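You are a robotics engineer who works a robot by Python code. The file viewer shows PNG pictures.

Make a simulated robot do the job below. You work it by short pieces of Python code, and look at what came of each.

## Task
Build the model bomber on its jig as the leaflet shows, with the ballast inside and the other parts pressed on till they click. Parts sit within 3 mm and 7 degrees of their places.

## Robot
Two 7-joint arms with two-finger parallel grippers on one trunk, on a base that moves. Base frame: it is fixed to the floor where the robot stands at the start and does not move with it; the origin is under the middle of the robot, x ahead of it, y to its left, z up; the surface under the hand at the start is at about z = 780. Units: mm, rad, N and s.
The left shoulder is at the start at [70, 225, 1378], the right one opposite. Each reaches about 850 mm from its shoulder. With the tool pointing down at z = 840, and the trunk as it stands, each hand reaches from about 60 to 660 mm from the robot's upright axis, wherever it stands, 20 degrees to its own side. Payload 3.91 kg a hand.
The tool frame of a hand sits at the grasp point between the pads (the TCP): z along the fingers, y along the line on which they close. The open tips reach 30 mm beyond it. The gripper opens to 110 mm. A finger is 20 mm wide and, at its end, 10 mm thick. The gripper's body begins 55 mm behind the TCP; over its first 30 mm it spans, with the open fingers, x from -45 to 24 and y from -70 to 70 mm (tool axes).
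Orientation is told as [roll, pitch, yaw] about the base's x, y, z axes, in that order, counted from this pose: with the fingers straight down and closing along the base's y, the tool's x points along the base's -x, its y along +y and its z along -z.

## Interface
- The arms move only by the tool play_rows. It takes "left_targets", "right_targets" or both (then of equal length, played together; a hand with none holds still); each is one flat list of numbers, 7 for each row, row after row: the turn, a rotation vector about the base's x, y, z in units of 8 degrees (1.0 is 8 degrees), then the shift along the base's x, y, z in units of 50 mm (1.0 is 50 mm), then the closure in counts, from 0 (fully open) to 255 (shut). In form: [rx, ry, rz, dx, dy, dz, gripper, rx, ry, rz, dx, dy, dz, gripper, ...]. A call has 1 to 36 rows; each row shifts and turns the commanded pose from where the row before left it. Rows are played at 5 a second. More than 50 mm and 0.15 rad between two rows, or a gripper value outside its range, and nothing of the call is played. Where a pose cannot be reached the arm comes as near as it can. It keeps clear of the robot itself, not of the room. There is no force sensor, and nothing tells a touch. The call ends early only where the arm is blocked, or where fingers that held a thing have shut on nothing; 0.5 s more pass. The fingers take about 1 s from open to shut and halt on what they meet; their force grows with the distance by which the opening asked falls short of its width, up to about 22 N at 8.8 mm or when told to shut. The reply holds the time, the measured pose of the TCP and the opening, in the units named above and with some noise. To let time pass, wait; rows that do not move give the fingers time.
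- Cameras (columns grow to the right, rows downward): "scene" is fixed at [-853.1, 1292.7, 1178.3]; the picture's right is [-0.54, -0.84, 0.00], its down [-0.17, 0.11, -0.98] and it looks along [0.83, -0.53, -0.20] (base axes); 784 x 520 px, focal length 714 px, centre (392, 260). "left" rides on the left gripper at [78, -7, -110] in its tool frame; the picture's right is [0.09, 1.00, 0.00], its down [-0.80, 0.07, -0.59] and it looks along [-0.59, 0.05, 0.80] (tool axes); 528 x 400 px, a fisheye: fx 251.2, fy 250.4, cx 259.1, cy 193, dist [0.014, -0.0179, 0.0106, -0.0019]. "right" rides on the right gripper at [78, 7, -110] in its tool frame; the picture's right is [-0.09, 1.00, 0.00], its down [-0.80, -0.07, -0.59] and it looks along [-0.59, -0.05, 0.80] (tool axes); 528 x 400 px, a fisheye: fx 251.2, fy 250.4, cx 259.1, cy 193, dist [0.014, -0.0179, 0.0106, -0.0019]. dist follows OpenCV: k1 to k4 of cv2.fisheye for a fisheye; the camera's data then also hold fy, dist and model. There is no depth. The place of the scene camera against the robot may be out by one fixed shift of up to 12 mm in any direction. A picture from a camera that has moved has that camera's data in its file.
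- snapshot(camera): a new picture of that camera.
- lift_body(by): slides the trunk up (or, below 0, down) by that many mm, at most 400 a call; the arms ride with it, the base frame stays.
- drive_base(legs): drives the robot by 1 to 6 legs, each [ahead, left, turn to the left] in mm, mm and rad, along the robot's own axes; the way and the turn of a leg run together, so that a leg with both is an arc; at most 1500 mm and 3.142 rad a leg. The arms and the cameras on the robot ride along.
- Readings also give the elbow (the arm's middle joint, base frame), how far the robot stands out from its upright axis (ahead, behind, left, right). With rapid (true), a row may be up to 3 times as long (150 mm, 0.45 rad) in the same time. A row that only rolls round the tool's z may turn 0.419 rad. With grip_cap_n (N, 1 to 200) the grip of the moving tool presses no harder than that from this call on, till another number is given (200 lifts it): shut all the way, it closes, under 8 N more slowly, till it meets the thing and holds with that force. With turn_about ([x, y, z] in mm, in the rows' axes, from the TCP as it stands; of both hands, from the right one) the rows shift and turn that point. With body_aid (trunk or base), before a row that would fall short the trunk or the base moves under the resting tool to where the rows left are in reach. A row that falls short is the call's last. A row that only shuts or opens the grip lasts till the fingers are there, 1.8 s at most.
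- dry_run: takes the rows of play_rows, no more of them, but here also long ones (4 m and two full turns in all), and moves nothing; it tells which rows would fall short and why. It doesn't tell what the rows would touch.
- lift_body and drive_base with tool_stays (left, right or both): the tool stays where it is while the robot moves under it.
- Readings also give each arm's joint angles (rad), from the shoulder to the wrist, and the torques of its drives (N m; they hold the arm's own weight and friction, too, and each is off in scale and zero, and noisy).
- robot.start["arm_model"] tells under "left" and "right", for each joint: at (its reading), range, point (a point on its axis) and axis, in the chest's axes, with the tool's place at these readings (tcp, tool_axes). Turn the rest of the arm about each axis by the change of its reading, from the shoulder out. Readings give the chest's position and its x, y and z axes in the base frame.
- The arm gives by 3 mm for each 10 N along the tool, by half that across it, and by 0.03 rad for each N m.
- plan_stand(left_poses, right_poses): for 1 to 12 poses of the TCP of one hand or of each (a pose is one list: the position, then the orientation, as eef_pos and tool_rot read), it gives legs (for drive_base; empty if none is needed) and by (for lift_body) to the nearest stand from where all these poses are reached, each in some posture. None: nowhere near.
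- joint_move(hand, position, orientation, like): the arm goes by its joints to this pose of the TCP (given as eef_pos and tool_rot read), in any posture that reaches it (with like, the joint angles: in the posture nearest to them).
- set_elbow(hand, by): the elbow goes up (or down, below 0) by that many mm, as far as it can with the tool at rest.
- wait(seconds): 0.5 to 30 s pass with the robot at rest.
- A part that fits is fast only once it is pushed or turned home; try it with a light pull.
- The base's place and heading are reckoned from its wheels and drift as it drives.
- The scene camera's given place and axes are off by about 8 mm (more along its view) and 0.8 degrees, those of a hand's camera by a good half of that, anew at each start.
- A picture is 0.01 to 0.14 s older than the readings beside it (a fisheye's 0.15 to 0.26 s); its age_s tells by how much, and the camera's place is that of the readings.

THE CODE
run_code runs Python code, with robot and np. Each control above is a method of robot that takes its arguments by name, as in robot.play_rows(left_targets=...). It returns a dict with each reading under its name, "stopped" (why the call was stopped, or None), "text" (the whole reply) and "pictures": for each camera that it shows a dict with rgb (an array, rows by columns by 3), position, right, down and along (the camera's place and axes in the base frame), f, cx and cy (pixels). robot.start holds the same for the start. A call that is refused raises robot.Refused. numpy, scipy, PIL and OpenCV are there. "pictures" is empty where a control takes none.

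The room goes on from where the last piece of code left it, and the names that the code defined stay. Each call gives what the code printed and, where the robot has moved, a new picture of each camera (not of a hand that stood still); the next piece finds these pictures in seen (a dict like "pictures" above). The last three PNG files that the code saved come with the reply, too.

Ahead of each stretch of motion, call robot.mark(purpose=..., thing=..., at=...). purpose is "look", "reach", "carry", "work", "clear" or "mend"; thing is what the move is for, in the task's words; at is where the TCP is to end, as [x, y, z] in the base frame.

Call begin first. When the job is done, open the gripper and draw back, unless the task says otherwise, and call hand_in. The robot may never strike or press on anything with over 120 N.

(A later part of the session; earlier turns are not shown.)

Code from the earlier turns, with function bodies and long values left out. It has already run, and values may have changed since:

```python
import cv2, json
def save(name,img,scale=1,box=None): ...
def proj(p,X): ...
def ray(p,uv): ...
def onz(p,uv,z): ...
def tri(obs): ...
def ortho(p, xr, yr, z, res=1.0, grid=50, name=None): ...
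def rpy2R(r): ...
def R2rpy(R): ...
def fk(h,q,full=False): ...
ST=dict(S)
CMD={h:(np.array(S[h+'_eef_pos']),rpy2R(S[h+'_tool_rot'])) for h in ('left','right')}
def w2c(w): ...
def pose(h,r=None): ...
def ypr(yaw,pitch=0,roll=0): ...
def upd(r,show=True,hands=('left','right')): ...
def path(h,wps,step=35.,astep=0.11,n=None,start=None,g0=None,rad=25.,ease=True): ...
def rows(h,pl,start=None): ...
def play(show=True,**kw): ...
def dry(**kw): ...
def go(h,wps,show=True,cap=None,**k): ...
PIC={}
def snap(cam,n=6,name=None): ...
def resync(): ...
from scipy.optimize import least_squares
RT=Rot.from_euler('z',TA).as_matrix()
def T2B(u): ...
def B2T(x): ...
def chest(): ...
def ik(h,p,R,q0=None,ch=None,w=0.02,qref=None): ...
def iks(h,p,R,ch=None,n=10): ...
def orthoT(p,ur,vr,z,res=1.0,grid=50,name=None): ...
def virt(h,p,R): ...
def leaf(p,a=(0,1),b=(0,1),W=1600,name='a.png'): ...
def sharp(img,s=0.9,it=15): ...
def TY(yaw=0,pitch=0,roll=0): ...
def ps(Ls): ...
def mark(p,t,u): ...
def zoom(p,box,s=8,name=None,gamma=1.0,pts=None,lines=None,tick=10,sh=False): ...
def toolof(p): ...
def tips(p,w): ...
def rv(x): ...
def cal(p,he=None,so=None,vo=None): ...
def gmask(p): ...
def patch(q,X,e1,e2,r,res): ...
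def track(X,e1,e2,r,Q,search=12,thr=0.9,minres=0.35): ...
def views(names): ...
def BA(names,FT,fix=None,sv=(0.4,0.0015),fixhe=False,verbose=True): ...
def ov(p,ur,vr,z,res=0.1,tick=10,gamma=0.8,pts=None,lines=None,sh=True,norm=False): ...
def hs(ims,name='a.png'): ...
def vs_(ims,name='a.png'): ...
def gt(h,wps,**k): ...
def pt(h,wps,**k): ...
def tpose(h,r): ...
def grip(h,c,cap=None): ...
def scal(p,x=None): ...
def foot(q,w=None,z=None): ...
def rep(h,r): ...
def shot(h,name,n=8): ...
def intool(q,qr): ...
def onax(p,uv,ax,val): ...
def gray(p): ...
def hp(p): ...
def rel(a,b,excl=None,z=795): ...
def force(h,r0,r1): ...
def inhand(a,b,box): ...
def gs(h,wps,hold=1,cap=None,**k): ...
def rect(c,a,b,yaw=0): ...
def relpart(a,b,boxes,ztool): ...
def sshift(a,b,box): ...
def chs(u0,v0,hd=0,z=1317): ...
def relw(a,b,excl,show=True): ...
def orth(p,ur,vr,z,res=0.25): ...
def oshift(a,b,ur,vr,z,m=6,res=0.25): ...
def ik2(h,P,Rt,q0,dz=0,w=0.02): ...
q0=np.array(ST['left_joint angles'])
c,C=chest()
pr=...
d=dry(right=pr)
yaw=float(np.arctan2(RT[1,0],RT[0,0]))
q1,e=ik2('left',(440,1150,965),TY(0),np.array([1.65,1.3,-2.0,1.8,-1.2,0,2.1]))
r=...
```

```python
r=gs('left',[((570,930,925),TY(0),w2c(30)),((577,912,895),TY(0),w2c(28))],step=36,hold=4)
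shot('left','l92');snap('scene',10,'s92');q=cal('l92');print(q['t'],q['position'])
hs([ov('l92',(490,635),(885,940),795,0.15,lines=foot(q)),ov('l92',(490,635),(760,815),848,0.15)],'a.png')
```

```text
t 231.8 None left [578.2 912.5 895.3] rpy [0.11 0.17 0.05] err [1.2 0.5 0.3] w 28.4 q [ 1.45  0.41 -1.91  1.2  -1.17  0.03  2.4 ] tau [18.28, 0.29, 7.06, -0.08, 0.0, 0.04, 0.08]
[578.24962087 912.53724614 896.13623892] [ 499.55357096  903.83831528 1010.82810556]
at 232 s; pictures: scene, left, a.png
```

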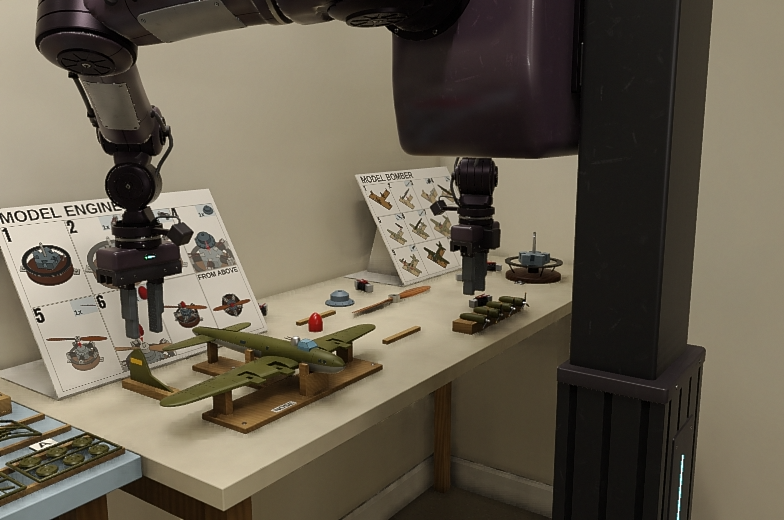

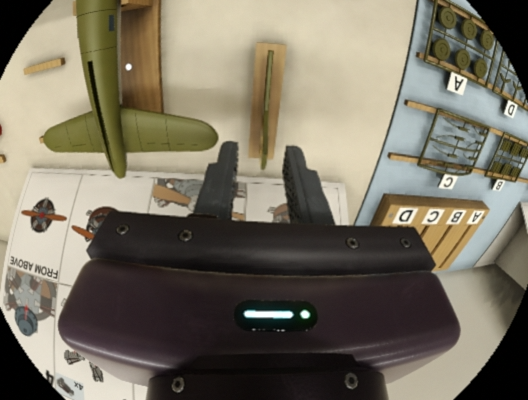

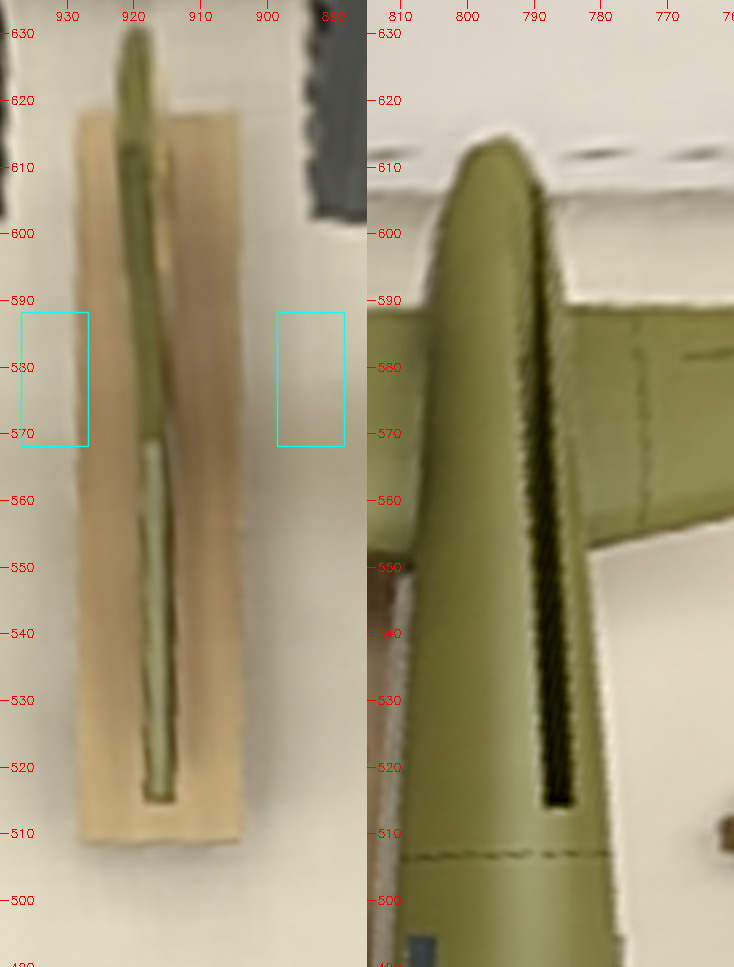

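```python
mark('reach','fin',(581,916,833))
r=gs('left',[((580,915.8,872),TY(0)),((580,915.8,833),TY(0),w2c(20))],step=15,hold=4)
shot('left','l93');snap('scene',10,'s93');q=cal('l93');print(q['t'],q['position'])
hs([ov('l93',(495,635),(890,942),z,0.14,lines=foot(q)) for z in (790,q['t'][2]-30)]+[zoom(PIC['s93'],(110,315,190,410),9)],'a.png')
```

```text
t 233.9 None left [580.3 917.1 833.9] rpy [-0.11  0.29 -0.01] err [0.3 1.3 0.9] w 21.2 q [ 1.33  0.33 -1.96  1.03 -1.05  0.04  2.32] tau [18.24, -0.28, 6.21, -0.49, -0.09, 0.08, 0.09]
[580.60583602 916.58704038 833.44006587] [501.97499885 908.57609766 948.22673839]
at 234 s; pictures: scene, left, a.png
```

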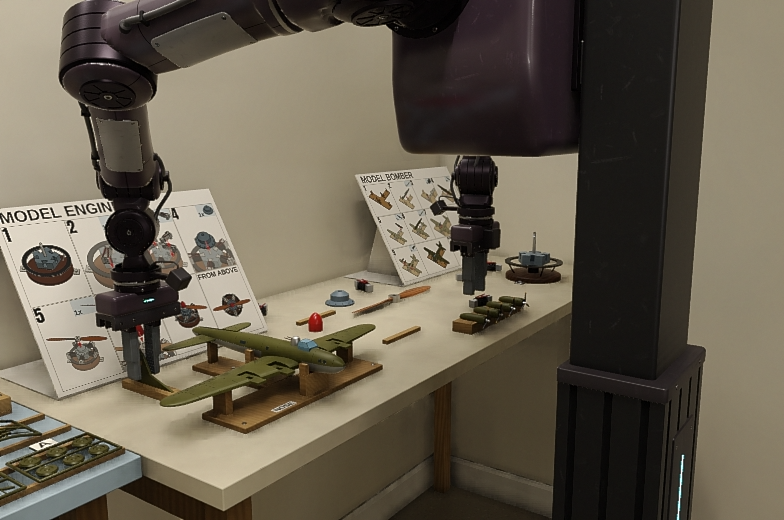

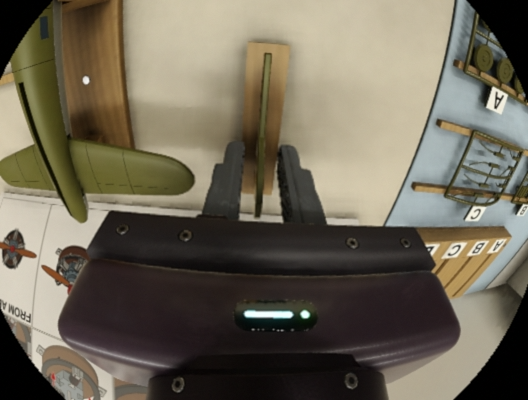

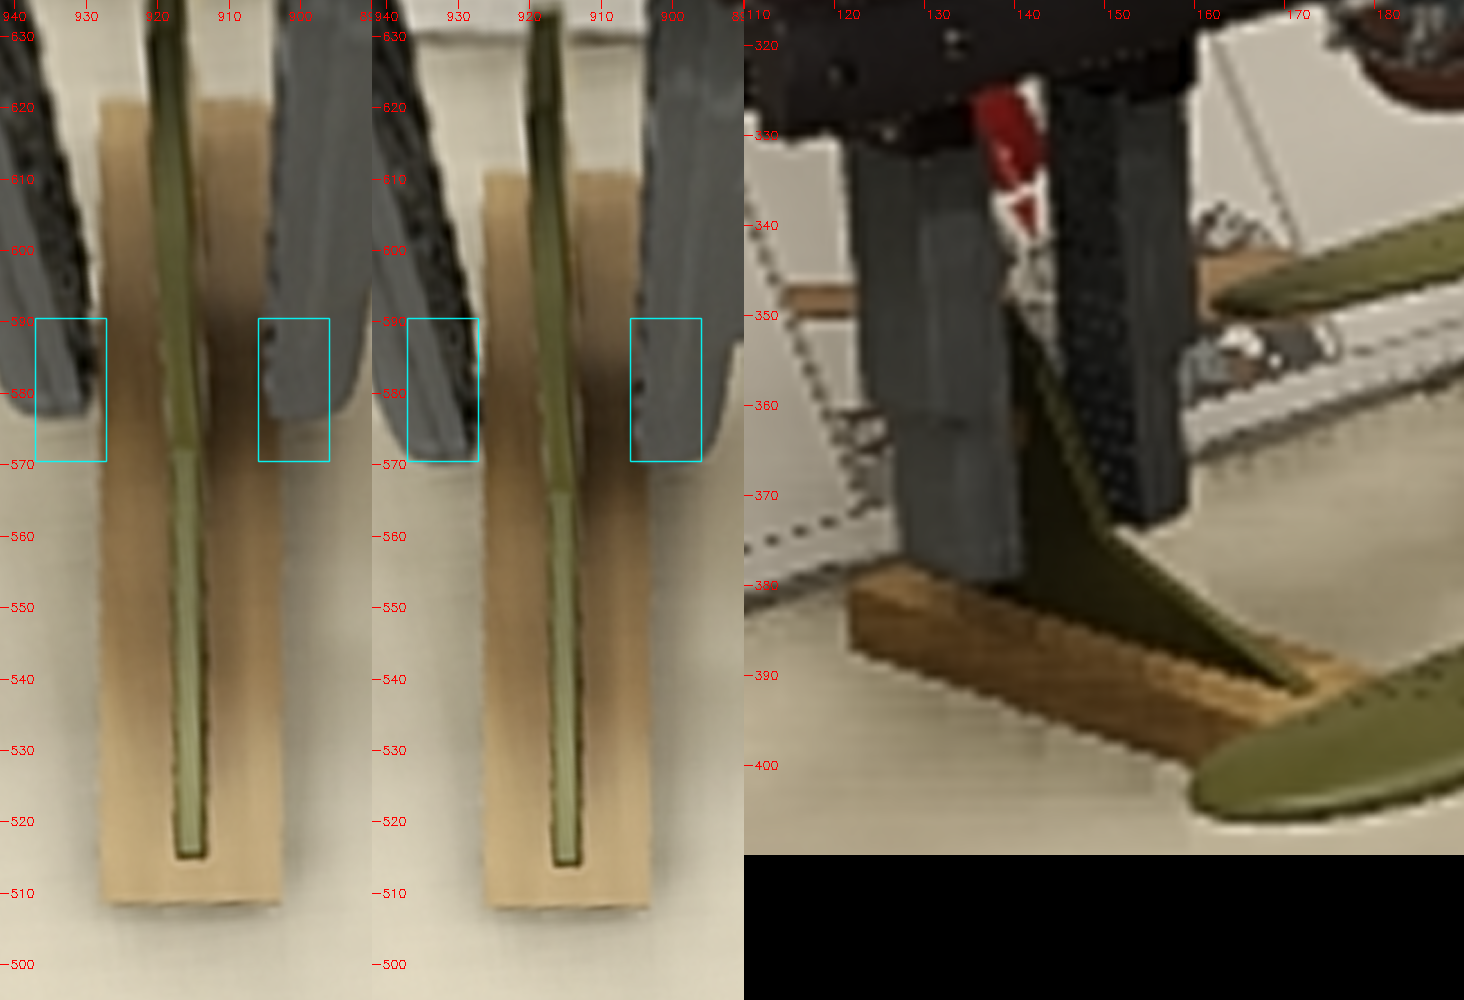

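```python
r=gs('left',[((580,915.2,833),TY(0),w2c(14))],step=15,hold=0)
r=grip('left',255)
shot('left','l94');q=cal('l94');print(q['t'])
A=ov('l94',(495,635),(890,942),790,0.14)
if 1<r['left_gripper_width']<6:
    mark('carry','fin',(580,787,885))
    r=gs('left',[((580,915.2,848),TY(0))],step=6,hold=0)
    r=gs('left',[((580,915.2,885),TY(0))],step=18,hold=3)
    shot('left','l95');snap('scene',12,'s95');q=cal('l95');print(q['t'])
    hs([A,ov('l95',(495,635),(890,942),790,0.14),zoom(PIC['s95'],(110,300,190,410),9,gamma=0.8)],'a.png')
```

```text
t 234.7 None left [580.5 914.4 833.9] rpy [0.06 0.   0.05] err [ 0.5 -0.8  0.9] w 14.2 q [ 1.33  0.33 -1.96  1.03 -1.05  0.03  2.33] tau [17.94, -0.09, 5.93, -0.31, 0.0, 0.0, 0.07]
t 235.5 None left [579.4 915.5 833. ] rpy [0.06 0.   0.05] err [-0.6  0.3  0. ] w 3.5 q [ 1.33  0.33 -1.96  1.03 -1.06  0.03  2.33] tau [18.67, -0.74, 6.5, -0.48, -0.13, 0.04, 0.11]
[579.62197315 914.9964495  833.00062215]
t 236.8 None left [579.8 914.1 847.8] rpy [0.06 0.   0.05] err [-0.2 -1.1 -0.2] w 3.5 q [ 1.35  0.35 -1.94  1.07 -1.08  0.02  2.34] tau [18.31, -0.62, 6.8, -0.64, -0.04, 0.18, 0.07]
t 238.3 None left [580.3 915.  884.6] rpy [0.06 0.   0.05] err [ 0.3 -0.2 -0.4] w 3.5 q [ 1.43  0.39 -1.93  1.17 -1.14  0.04  2.39] tau [18.42, -0.59, 6.95, -0.41, -0.03, 0.01, 0.14]
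[580.18914757 914.67626888 884.35601224]
at 238 s; pictures: scene, left, a.png
```

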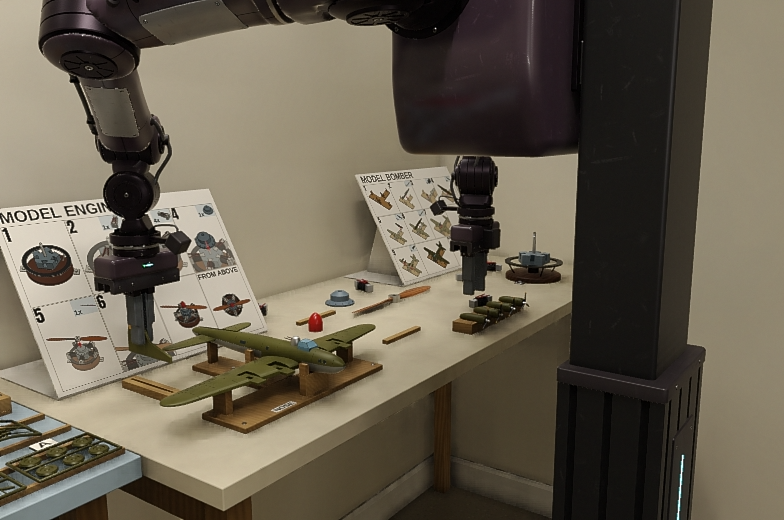

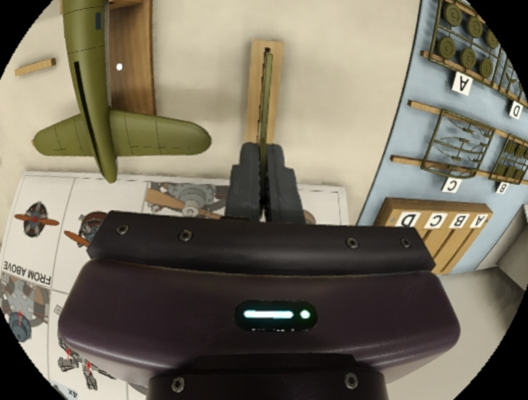

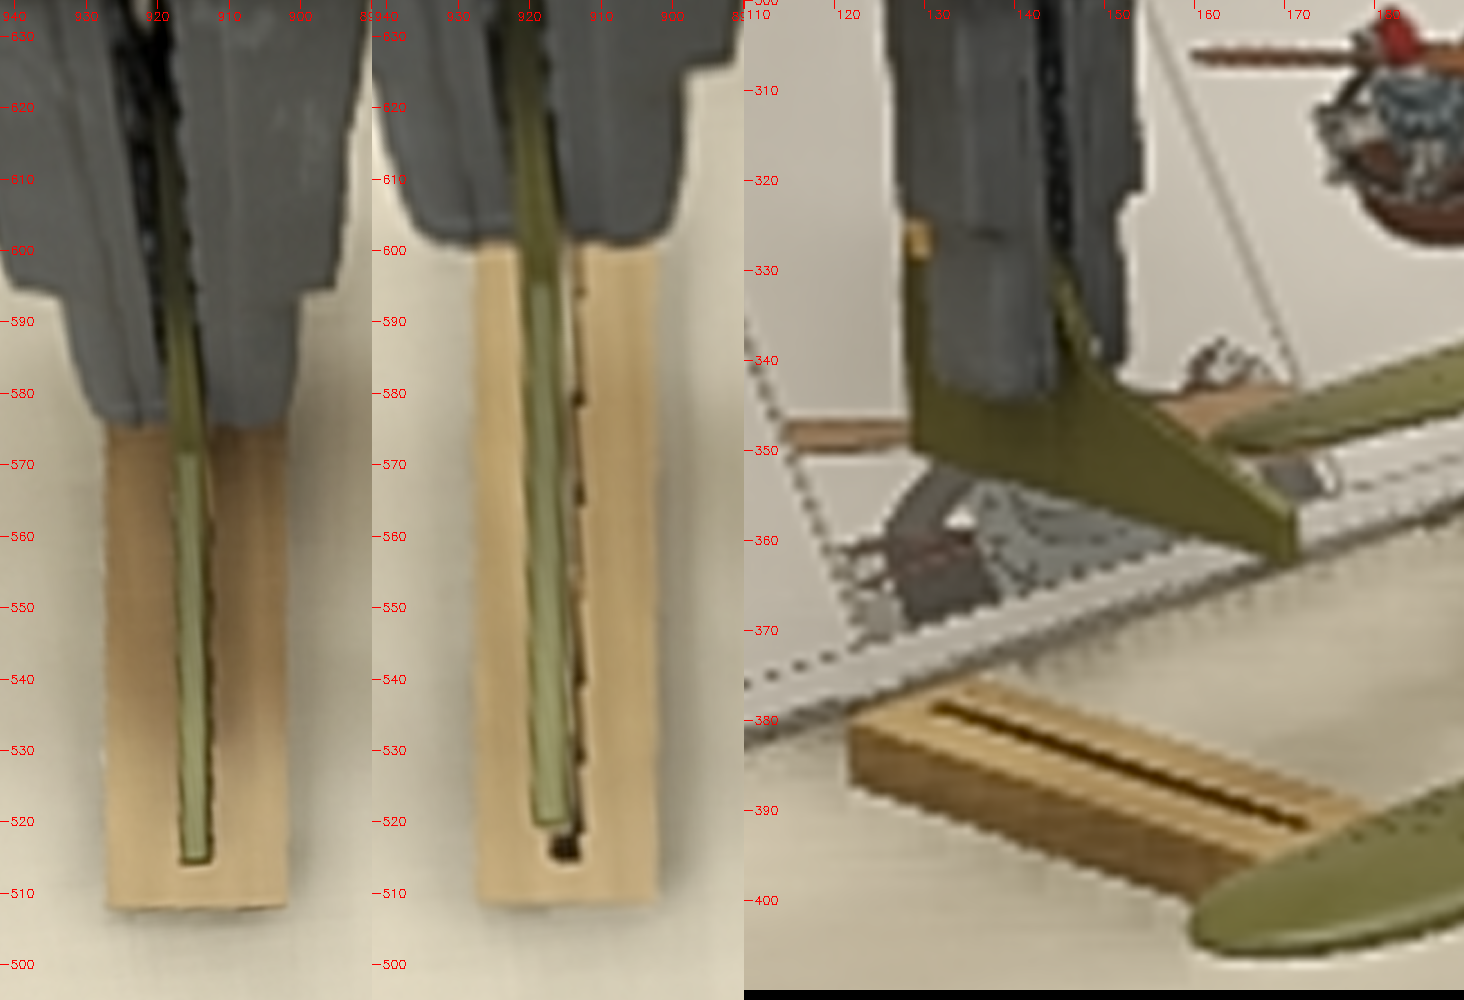

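```python
r=gs('left',[((580,900,908),TY(0)),((579.7,812,910),TY(-0.4))],step=25,hold=4);FREE=r
shot('left','l96');q=cal('l96');print(q['t'],q['position'])
hs([ov('l96',(495,635),(768,822),z,0.14,tick=5) for z in (849,843,q['t'][2]-43.3)]+[ov('l93',(495,635),(768,812),849,0.14,tick=5)],'a.png')
```

```text
t 240.4 None left [581.7 811.5 909. ] rpy [ 0.11  0.11 -0.36] err [ 2.  -0.5 -1. ] w 3.5 q [ 1.45  0.14 -1.89  1.04 -1.22  0.06  2.5 ] tau [18.42, -1.01, 6.98, -0.36, -0.11, 0.07, 0.1]
[581.1779034  811.26443071 908.92433487] [ 502.28600879  803.36591851 1023.5395451 ]
at 240 s; pictures: scene, left, a.png
```

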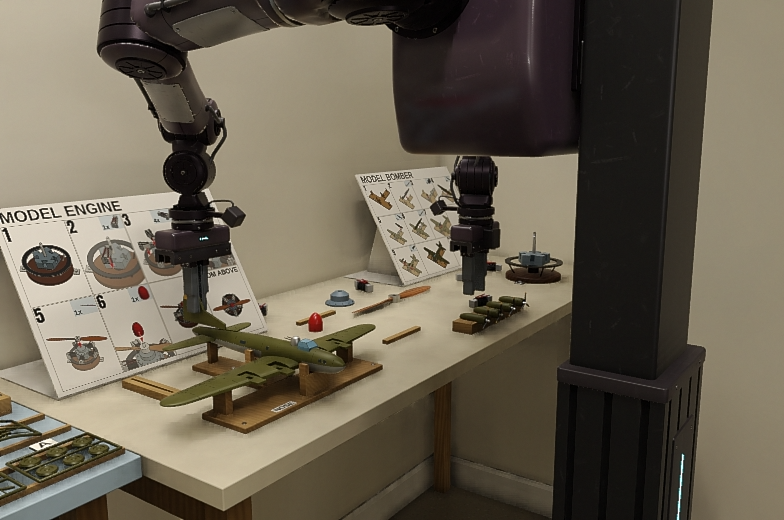

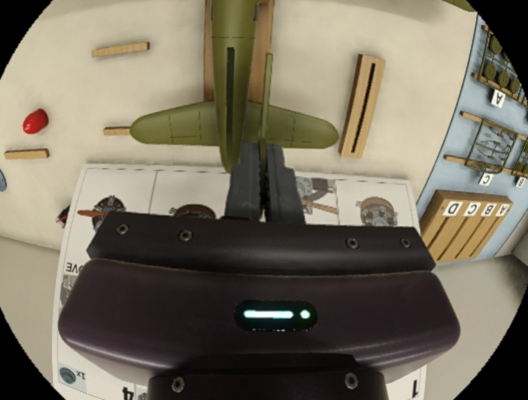

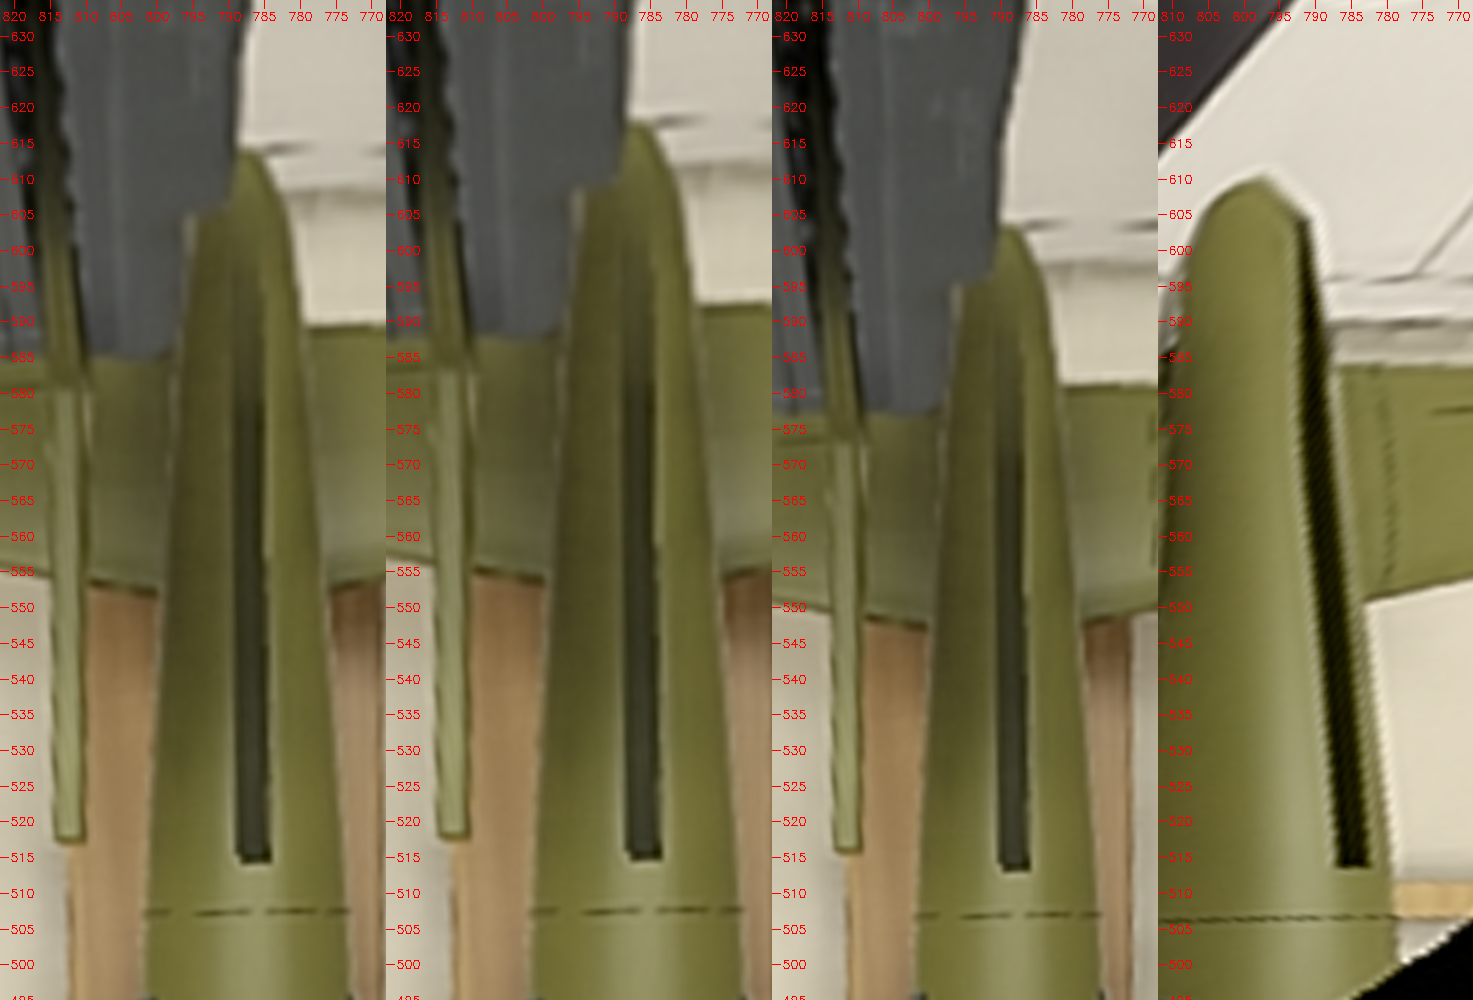

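```python
r=gs('left',[((578.6,787.3,904.5),TY(-0.1))],step=10,hold=4);FREE=r
shot('left','l97');q=cal('l97');print(q['t'],q['position'])
PT=[((548,596),(815,870),838),((548,596),(705,760),838),((500,512),(775,799),848),((505,560),(900,930),790)]
def reg(a,b):
    for ur,vr,z in PT: print(oshift(a,b,ur,vr,z),end=' ')
    print()
reg('l96','l97')
hs([ov('l97',(495,590),(772,802),z,0.1,tick=5) for z in (850,q['t'][2]-43.3,q['t'][2]-30)],'a.png')
```

```text
t 242.1 None left [579.4 788.1 903.8] rpy [ 0.11  0.11 -0.36] err [ 0.8  0.8 -0.7] w 3.5 q [ 1.43  0.07 -1.89  0.97 -1.22  0.06  2.51] tau [18.54, -1.03, 6.32, -0.53, -0.04, -0.02, 0.12]
[579.55486378 788.00924197 903.81163132] [ 500.62374075  779.9395718  1018.38790367]
[-0.33  1.23  0.82] [-0.31  1.21  0.96] [-0.13  1.07  0.77] [-0.26  1.84  0.98]
at 242 s; pictures: scene, left, a.png
```

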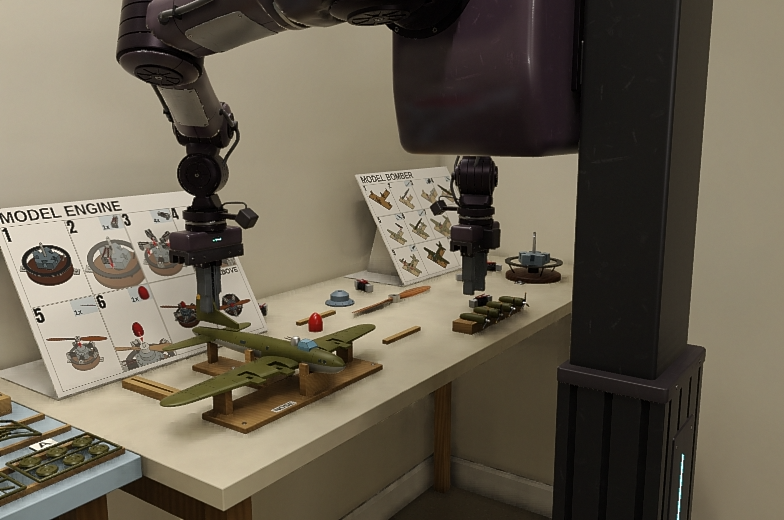

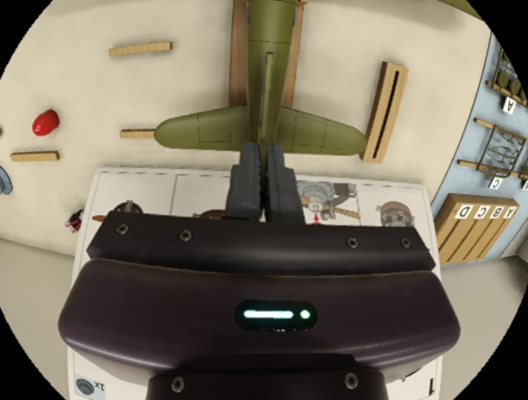

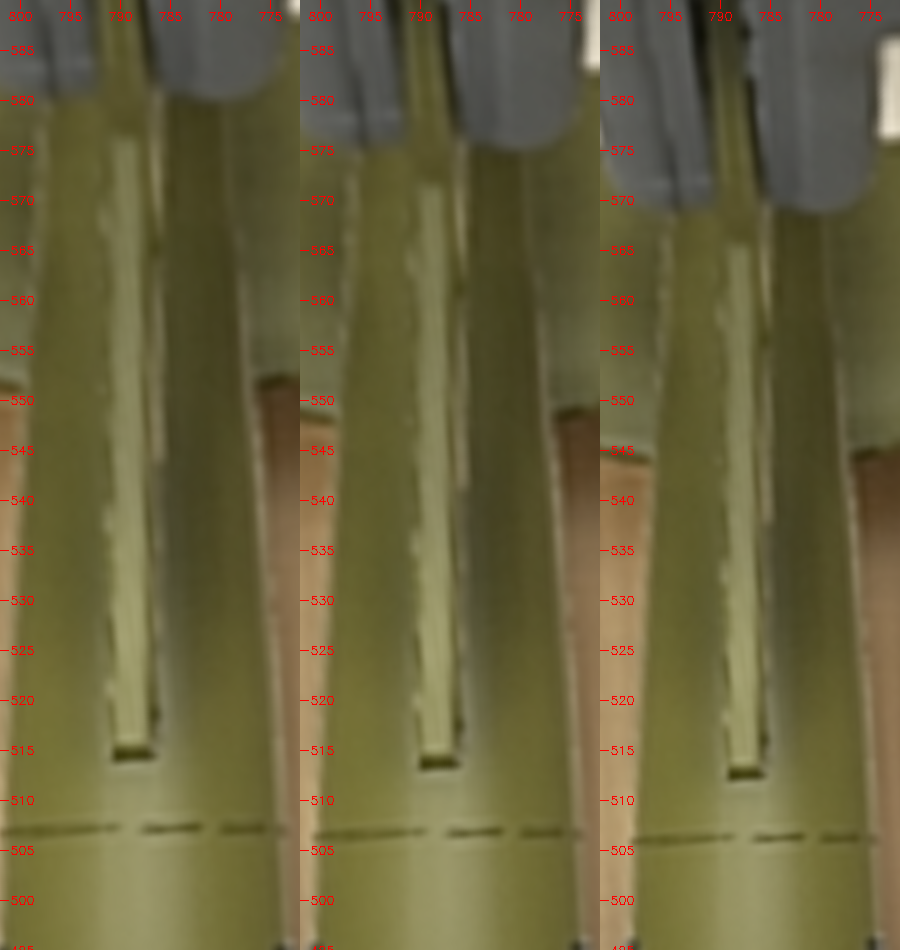

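```python
def relt(a,b,show=True):
    """motion of the left TCP against the model, by patches on tailplane and hull"""
    A,B=cal(a),cal(b);m=np.zeros((400,528),np.uint8)
    yy,xx=np.mgrid[:400,:528];G=np.stack([xx,yy],-1);X=onz(A,G,838);dv=abs(X[...,1]-787)
    m[(dv>18)&(dv<66)&(X[...,0]>552+dv*0.1)&(X[...,0]<598)]=1
    m[(dv>60)&(dv<88)&(X[...,0]>560)&(X[...,0]<598)]=1
    m[138:,222:305]=0
    ga,gb=hp(A),hp(B);p0=cv2.goodFeaturesToTrack(ga,60,0.02,4,mask=m)
    g=proj(B,onz(A,p0[:,0],838)).astype(np.float32)[:,None]
    p1,st,er=cv2.calcOpticalFlowPyrLK(ga,gb,p0,g.copy(),winSize=(11,11),maxLevel=1,flags=cv2.OPTFLOW_USE_INITIAL_FLOW);ok=st.ravel()==1;p0=p0[ok,0];p1=p1[ok,0];X=onz(A,p0,838)
    def f(x):
        q=dict(A);W=rv(x[3:]);q['position']=A['t']+x[:3]+W@(A['position']-A['t'])
        for k in ('right','down','along'): q[k]=W@A[k]
        return np.r_[(proj(q,X)-p1).ravel(),x[3:]*[20,40,5]]
    s=least_squares(f,np.zeros(6),loss='soft_l1',f_scale=0.15)
    tip=s.x[:3]+np.cross(s.x[3:],[0,0,-51])
    if show: print('foot against model',tip.round(2),np.degrees(s.x[3:]).round(2),'n',len(X),'res',np.median(abs(s.fun)).round(2))
    return tip
r=gs('left',[((579.0,787.0,902.5),TY(0.45))],step=10,hold=3);FREE=r
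shot('left','l98');q=cal('l98');print(q['t'],q['position']);reg('l96','l98');relt('l97','l98')
hs([ov('l98',(495,590),(772,802),z,0.1,tick=5) for z in (850,q['t'][2]-43.3,q['t'][2]-30)],'a.png')
```

```text
t 243.0 None left [580.4 786.6 902.1] rpy [0.29 0.17 0.39] err [ 1.4 -0.4 -0.4] w 3.5 q [ 1.42  0.06 -1.89  0.96 -1.22  0.06  2.52] tau [18.84, -0.65, 6.38, -0.51, 0.03, 0.12, 0.07]
[579.83473389 786.97016241 902.09064356] [ 501.18288898  777.66670562 1016.76538763]
[-0.59  1.34  0.8 ] [-0.68  1.42  0.94] [-0.66  1.37  0.83] [-0.63  2.38  0.97] 
foot against model [ 0.54 -1.21 -1.66] [0.58 0.14 0.97] n 40 res 0.28
at 243 s; pictures: scene, a.png
```

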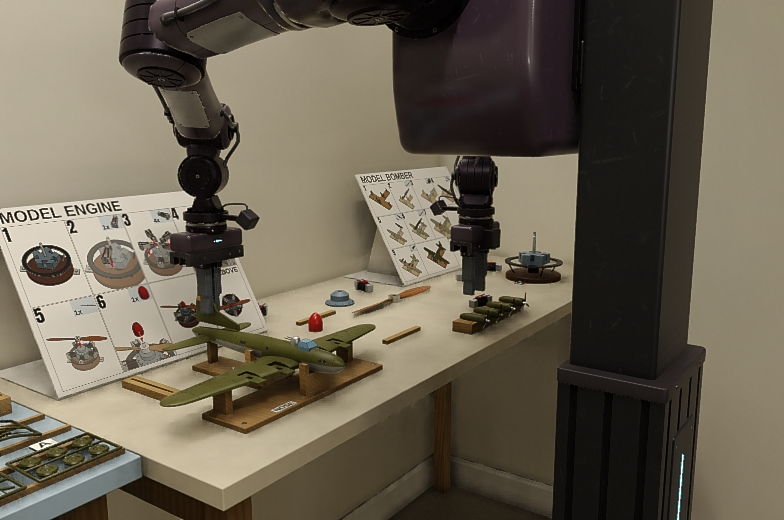

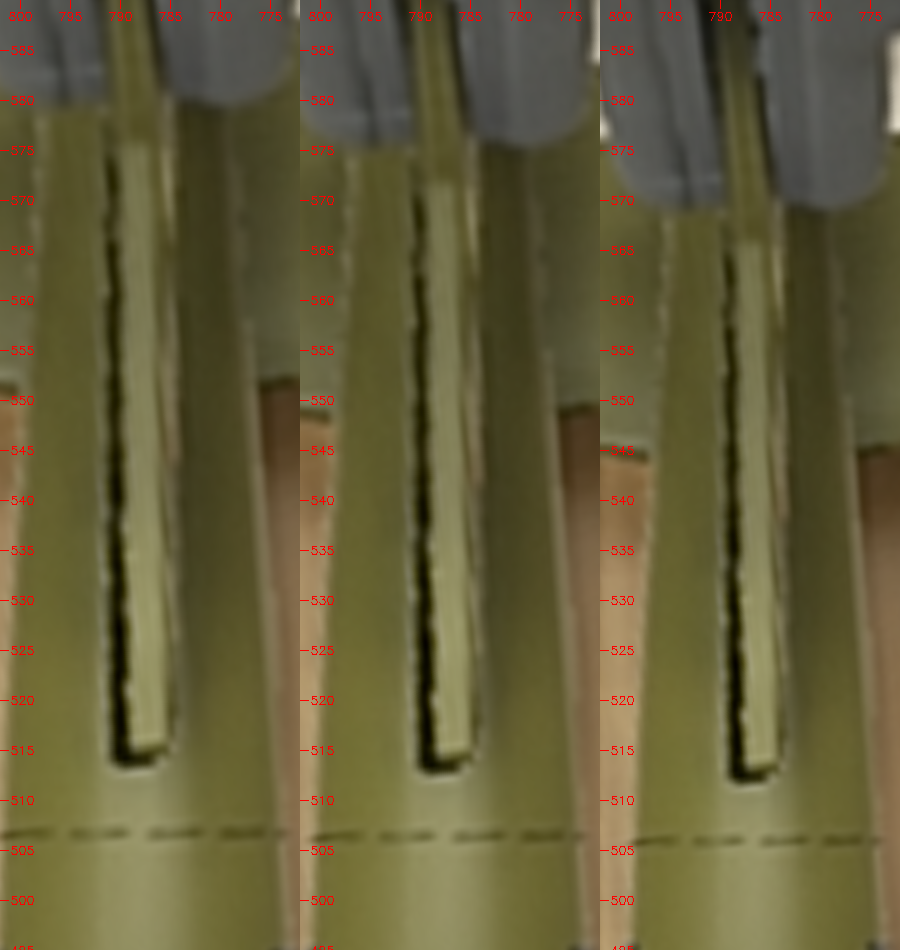

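```python
r=gs('left',[((578.9,788.2,902.3),TY(0.45))],step=10,hold=3);FREE=r
shot('left','l99');q=cal('l99');print(q['t'],q['position']);reg('l96','l99');relt('l98','l99')
hs([ov('l99',(495,590),(772,802),z,0.1,tick=5) for z in (850,q['t'][2]-43.3,q['t'][2]-30)],'a.png')
```

```text
t 244.3 None left [580.2 788.7 901.6] rpy [0.29 0.17 0.39] err [ 1.3  0.5 -0.7] w 3.5 q [ 1.42  0.06 -1.88  0.96 -1.22  0.06  2.52] tau [18.97, -0.51, 6.56, -0.28, -0.12, -0.07, 0.13]
[580.10272388 788.70993871 901.30135732] [ 501.42918742  779.45744478 1015.96534452]
[-0.4   0.94  0.81] [-0.48  1.07  0.95] [-0.37  0.43  0.83] [-0.42  1.97  0.98] 
foot against model [-0.01  1.99 -0.44] [0.12 0.09 0.05] n 49 res 0.13
at 244 s; pictures: scene, a.png
```

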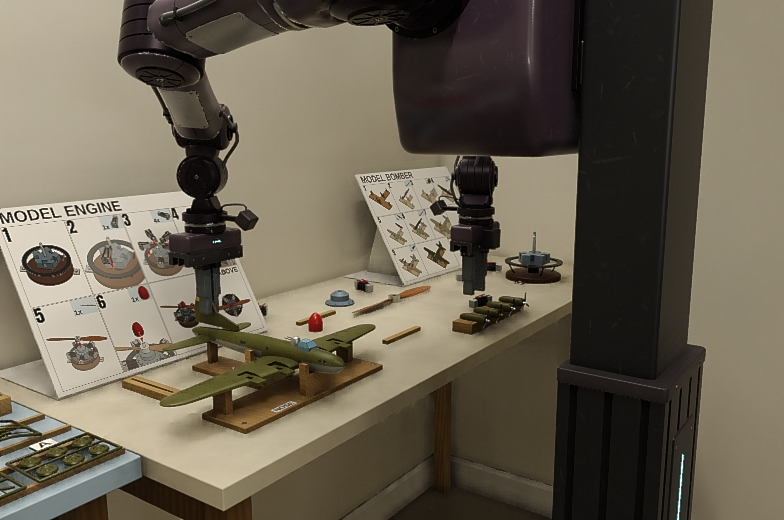

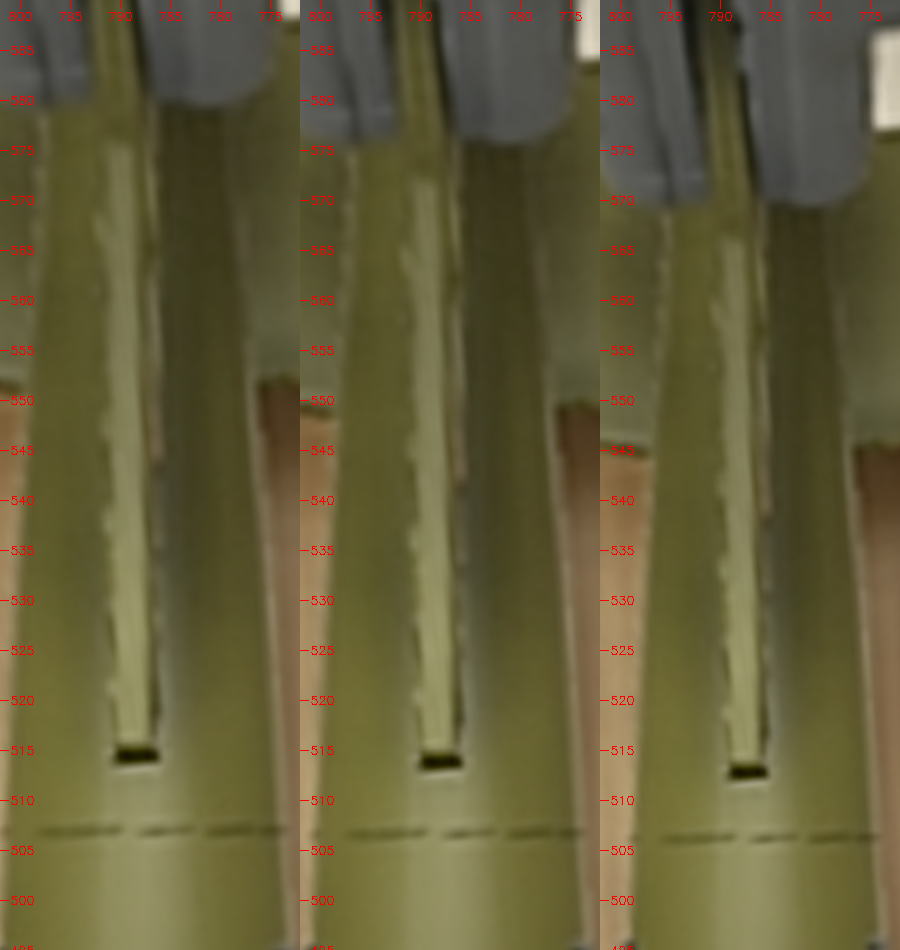

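```python
snap('scene',10,'s99');FB=(258,48,280,145)
SB=[(312,368,345,377),(233,367,264,380),(355,320,380,334),(160,338,185,353)]
for i,z in enumerate((899.3,896.3,893.5)):
    r=gs('left',[((578.8,788.0,z),TY(0.4))],step=3,hold=2)
    f=force('left',FREE,r);print(f);k='l100%d'%i;shot('left',k);relt('l99',k)
    if abs(f[2])>4: break
snap('scene',10,'s100');print([sshift('s99','s100',b) for b in SB])
q=cal(k)
hs([ov(k,(495,590),(772,802),850,0.1,tick=5),zoom(PIC['s100'],(180,280,260,360),12,gamma=0.8)],'a.png')
```

```text
t 245.3 None left [578.1 788.2 900.7] rpy [0.29 0.17 0.39] err [-0.7  0.2  1.4] w 3.5 q [ 1.42  0.06 -1.89  0.96 -1.22  0.05  2.52] tau [18.72, -0.8, 6.44, -0.3, -0.02, 0.1, 0.06]
[-0.1 -0.4 -0.7]
foot against model [-1.27 -1.19 -1.37] [-0.13  0.34 -0.03] n 60 res 0.18
t 246.0 None left [576.9 789.7 896.5] rpy [-0.06  0.    0.45] err [-1.9  1.7  0.2] w 3.5 q [ 1.41  0.07 -1.88  0.97 -1.21  0.05  2.52] tau [17.87, -0.87, 6.39, 0.18, -0.02, 0.18, 0.1]
[-0.7 -0.9 -1.8]
foot against model [-0.81 -0.27 -4.41] [-0.29  0.16 -0.12] n 60 res 0.33
t 246.7 None left [578.8 788.5 894.4] rpy [-0.06  0.    0.45] err [-0.   0.5  0.9] w 3.5 q [ 1.4   0.07 -1.89  0.96 -1.2   0.04  2.51] tau [17.97, -1.26, 6.16, 0.41, -0.26, 0.36, 0.17]
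[-1.9 -0.6 -1. ]
foot against model [-0.61 -0.3  -7.19] [-0.42  2.25  0.21] n 60 res 0.38
[array([-0.07,  0.09]), array([-0.16, -0.09]), array([0.45, 0.14]), array([-0.03, -0.05])]
at 247 s; pictures: scene, left, a.png
```

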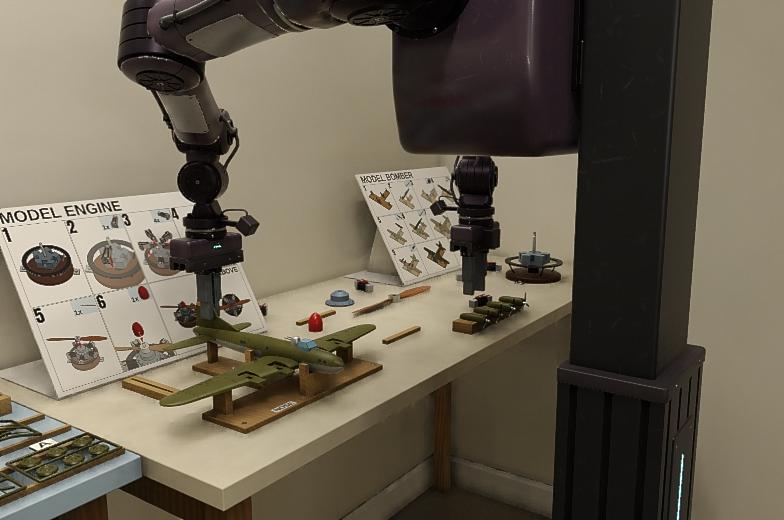

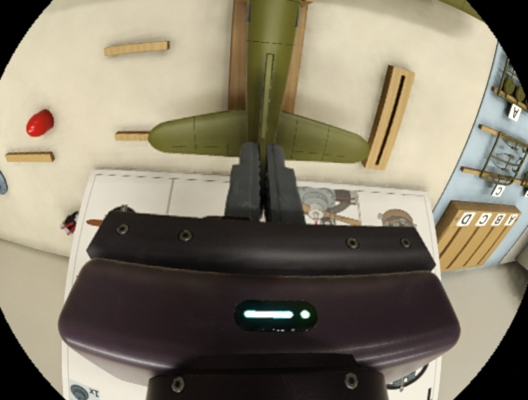

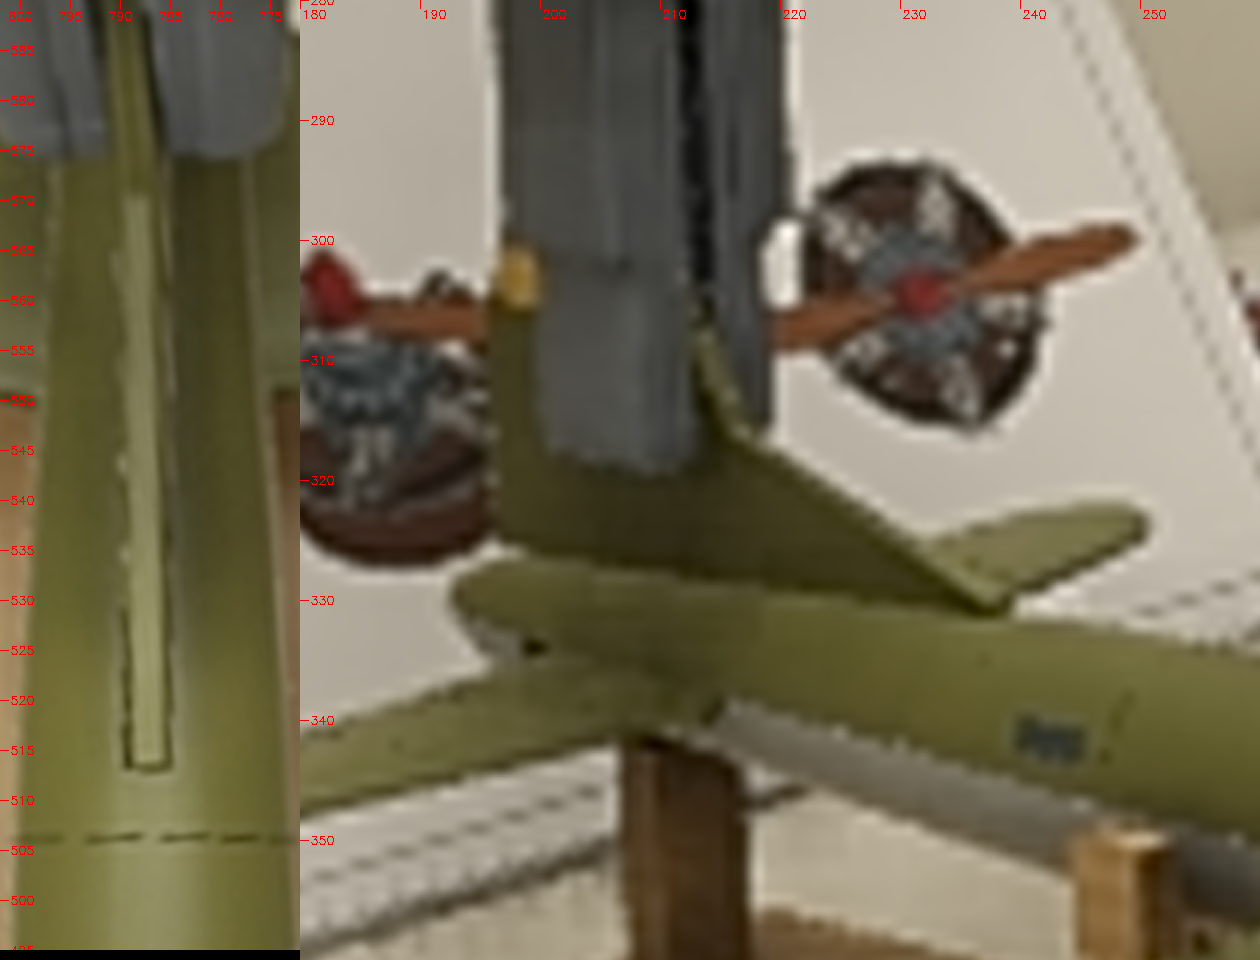

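```python
mark('work','fin',(579,788,889))
for i,z in enumerate((891.3,889.2,887.2)):
    r=gs('left',[((579.0,788.0,z),TY(0.4))],step=3,hold=2)
    f=force('left',FREE,r);print(f);k='l101%d'%i;shot('left',k);relt('l1002',k);inhand('l1002',k,(258,48,280,75))
    snap('scene',8,'s101%d'%i);print([sshift('s100','s101%d'%i,b) for b in SB+[(192,296,202,322),(185,250,230,280)]])
    if abs(f[2])>9: break
q=cal(k);KS='s101%d'%i;KL=k
hs([ov(k,(495,590),(772,802),850,0.1,tick=5),zoom(PIC[KS],(180,280,260,360),12,gamma=0.8)],'a.png')
```

```text
t 247.4 None left [577.6 787.1 891.2] rpy [-0.11  0.11  0.39] err [-1.4 -0.9 -0.1] w 3.5 q [ 1.4   0.06 -1.89  0.94 -1.2   0.05  2.5 ] tau [17.74, -1.42, 6.28, -0.54, 0.1, 0.12, 0.1]
[ 0.3 -1.  -2.7]
foot against model [ 0.03  0.07 -0.32] [-0.32 -1.19 -0.08] n 57 res 0.26
part in picture moved [0.06 0.31] 0.97
[array([-0.42, -0.67]), array([-0.18, -0.57]), array([ 0.09, -0.13]), array([0.17, 0.26]), array([0.09, 0.13]), array([-0.05,  0.5 ])]
t 248.1 None left [579.5 789.4 892.2] rpy [-0.06  0.34  0.5 ] err [0.5 1.4 3. ] w 3.5 q [ 1.4   0.06 -1.89  0.93 -1.2   0.06  2.5 ] tau [15.68, -1.87, 5.18, 0.32, -0.17, 0.1, 0.11]
[-1.1 -0.9 -6.3]
foot against model [ 0.66  0.67 -2.08] [-0.08 -1.09  0.13] n 57 res 0.26
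part in picture moved [-0.03 -0.38] 0.93
[array([-0.43, -0.35]), array([-0.18, -0.14]), array([ 0.12, -0.32]), array([0.13, 0.23]), array([-0.19,  0.09]), array([-0.54,  0.78])]
t 248.8 None left [580.3 787.9 890.7] rpy [0.06 0.34 0.5 ] err [ 1.3 -0.1  3.5] w 3.5 q [ 1.4   0.05 -1.89  0.92 -1.2   0.06  2.5 ] tau [15.7, -1.53, 4.72, 0.5, -0.11, 0.14, 0.13]
[-1.  -0.8 -7. ]
foot against model [ 0.55  0.44 -1.64] [-0.08 -1.29  0.12] n 57 res 0.28
part in picture moved [ 0.17 -0.39] 0.94
[array([-0.42, -0.68]), array([-0.11, -0.38]), array([ 0.1 , -0.35]), array([0.18, 0.35]), array([-0.22,  0.08]), array([-0.67,  1.1 ])]
at 249 s; pictures: scene, a.png
```

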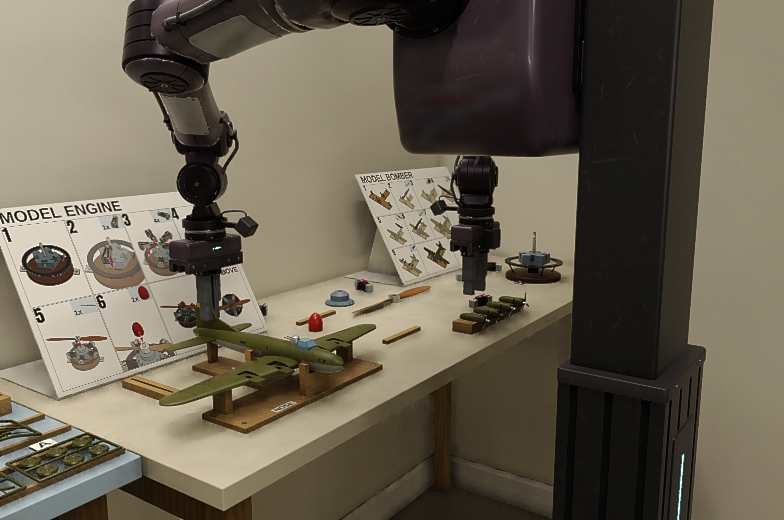

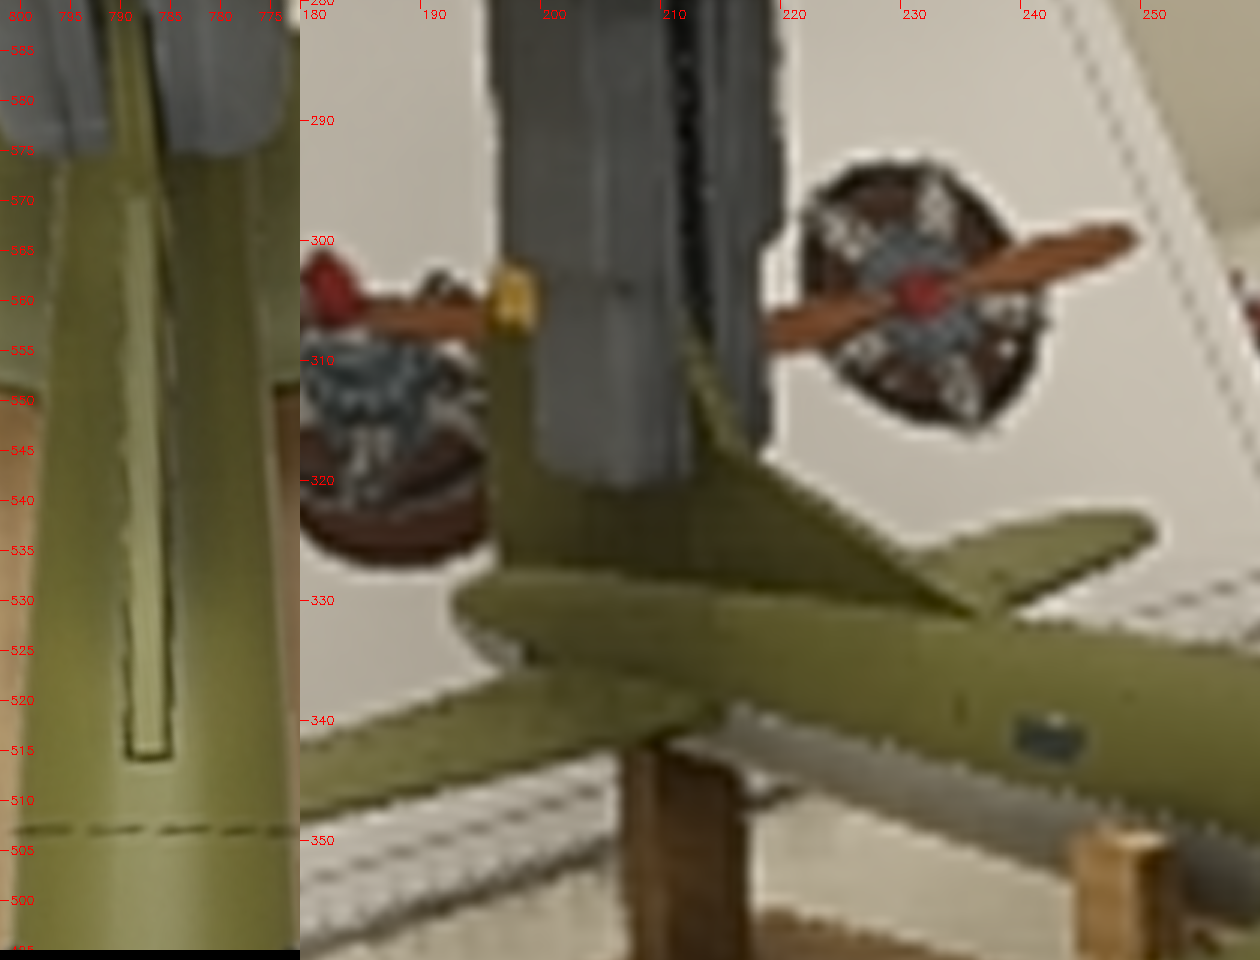

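```python
r=gs('left',[((579.0,788.0,894.8),TY(0.4))],step=3,hold=4)
print(force('left',FREE,r));shot('left','l102');snap('scene',10,'s102')
relt(KL,'l102');inhand(KL,'l102',(258,48,280,75))
print([sshift('s100','s102',b) for b in SB+[(185,250,230,280)]])
print([sshift(KS,'s102',b) for b in SB+[(185,250,230,280),(190,322,202,338),(228,318,254,332)]])
hs([zoom(PIC[n],(180,280,260,360),9,gamma=0.8) for n in (KS,'s102')],'a.png')
```

```text
t 250.5 None left [578.2 788.5 895.6] rpy [-0.17 -0.46  0.45] err [-0.8  0.5  0.8] w 3.5 q [ 1.4   0.07 -1.88  0.97 -1.2   0.04  2.51] tau [18.88, -1.76, 6.98, -0.7, -0.15, 0.27, 0.07]
[-0.7 -0.7  0.8]
foot against model [ 0.05 -0.    0.01] [0.49 0.72 0.15] n 60 res 0.16
part in picture moved [-0.11 -0.17] 0.99
[array([-0.12, -0.4 ]), array([-0.3, -0.7]), array([ 0.41, -0.97]), array([-0.31, -0.74]), array([ 0.04, -0.18])]
[array([0.4 , 0.28]), array([-0.02, -0.31]), array([ 0.31, -0.62]), array([-0.36, -1.46]), array([ 0.77, -1.37]), array([ 0.87, -1.13]), array([ 0.05, -1.84])]
at 251 s; pictures: scene, left, a.png
```

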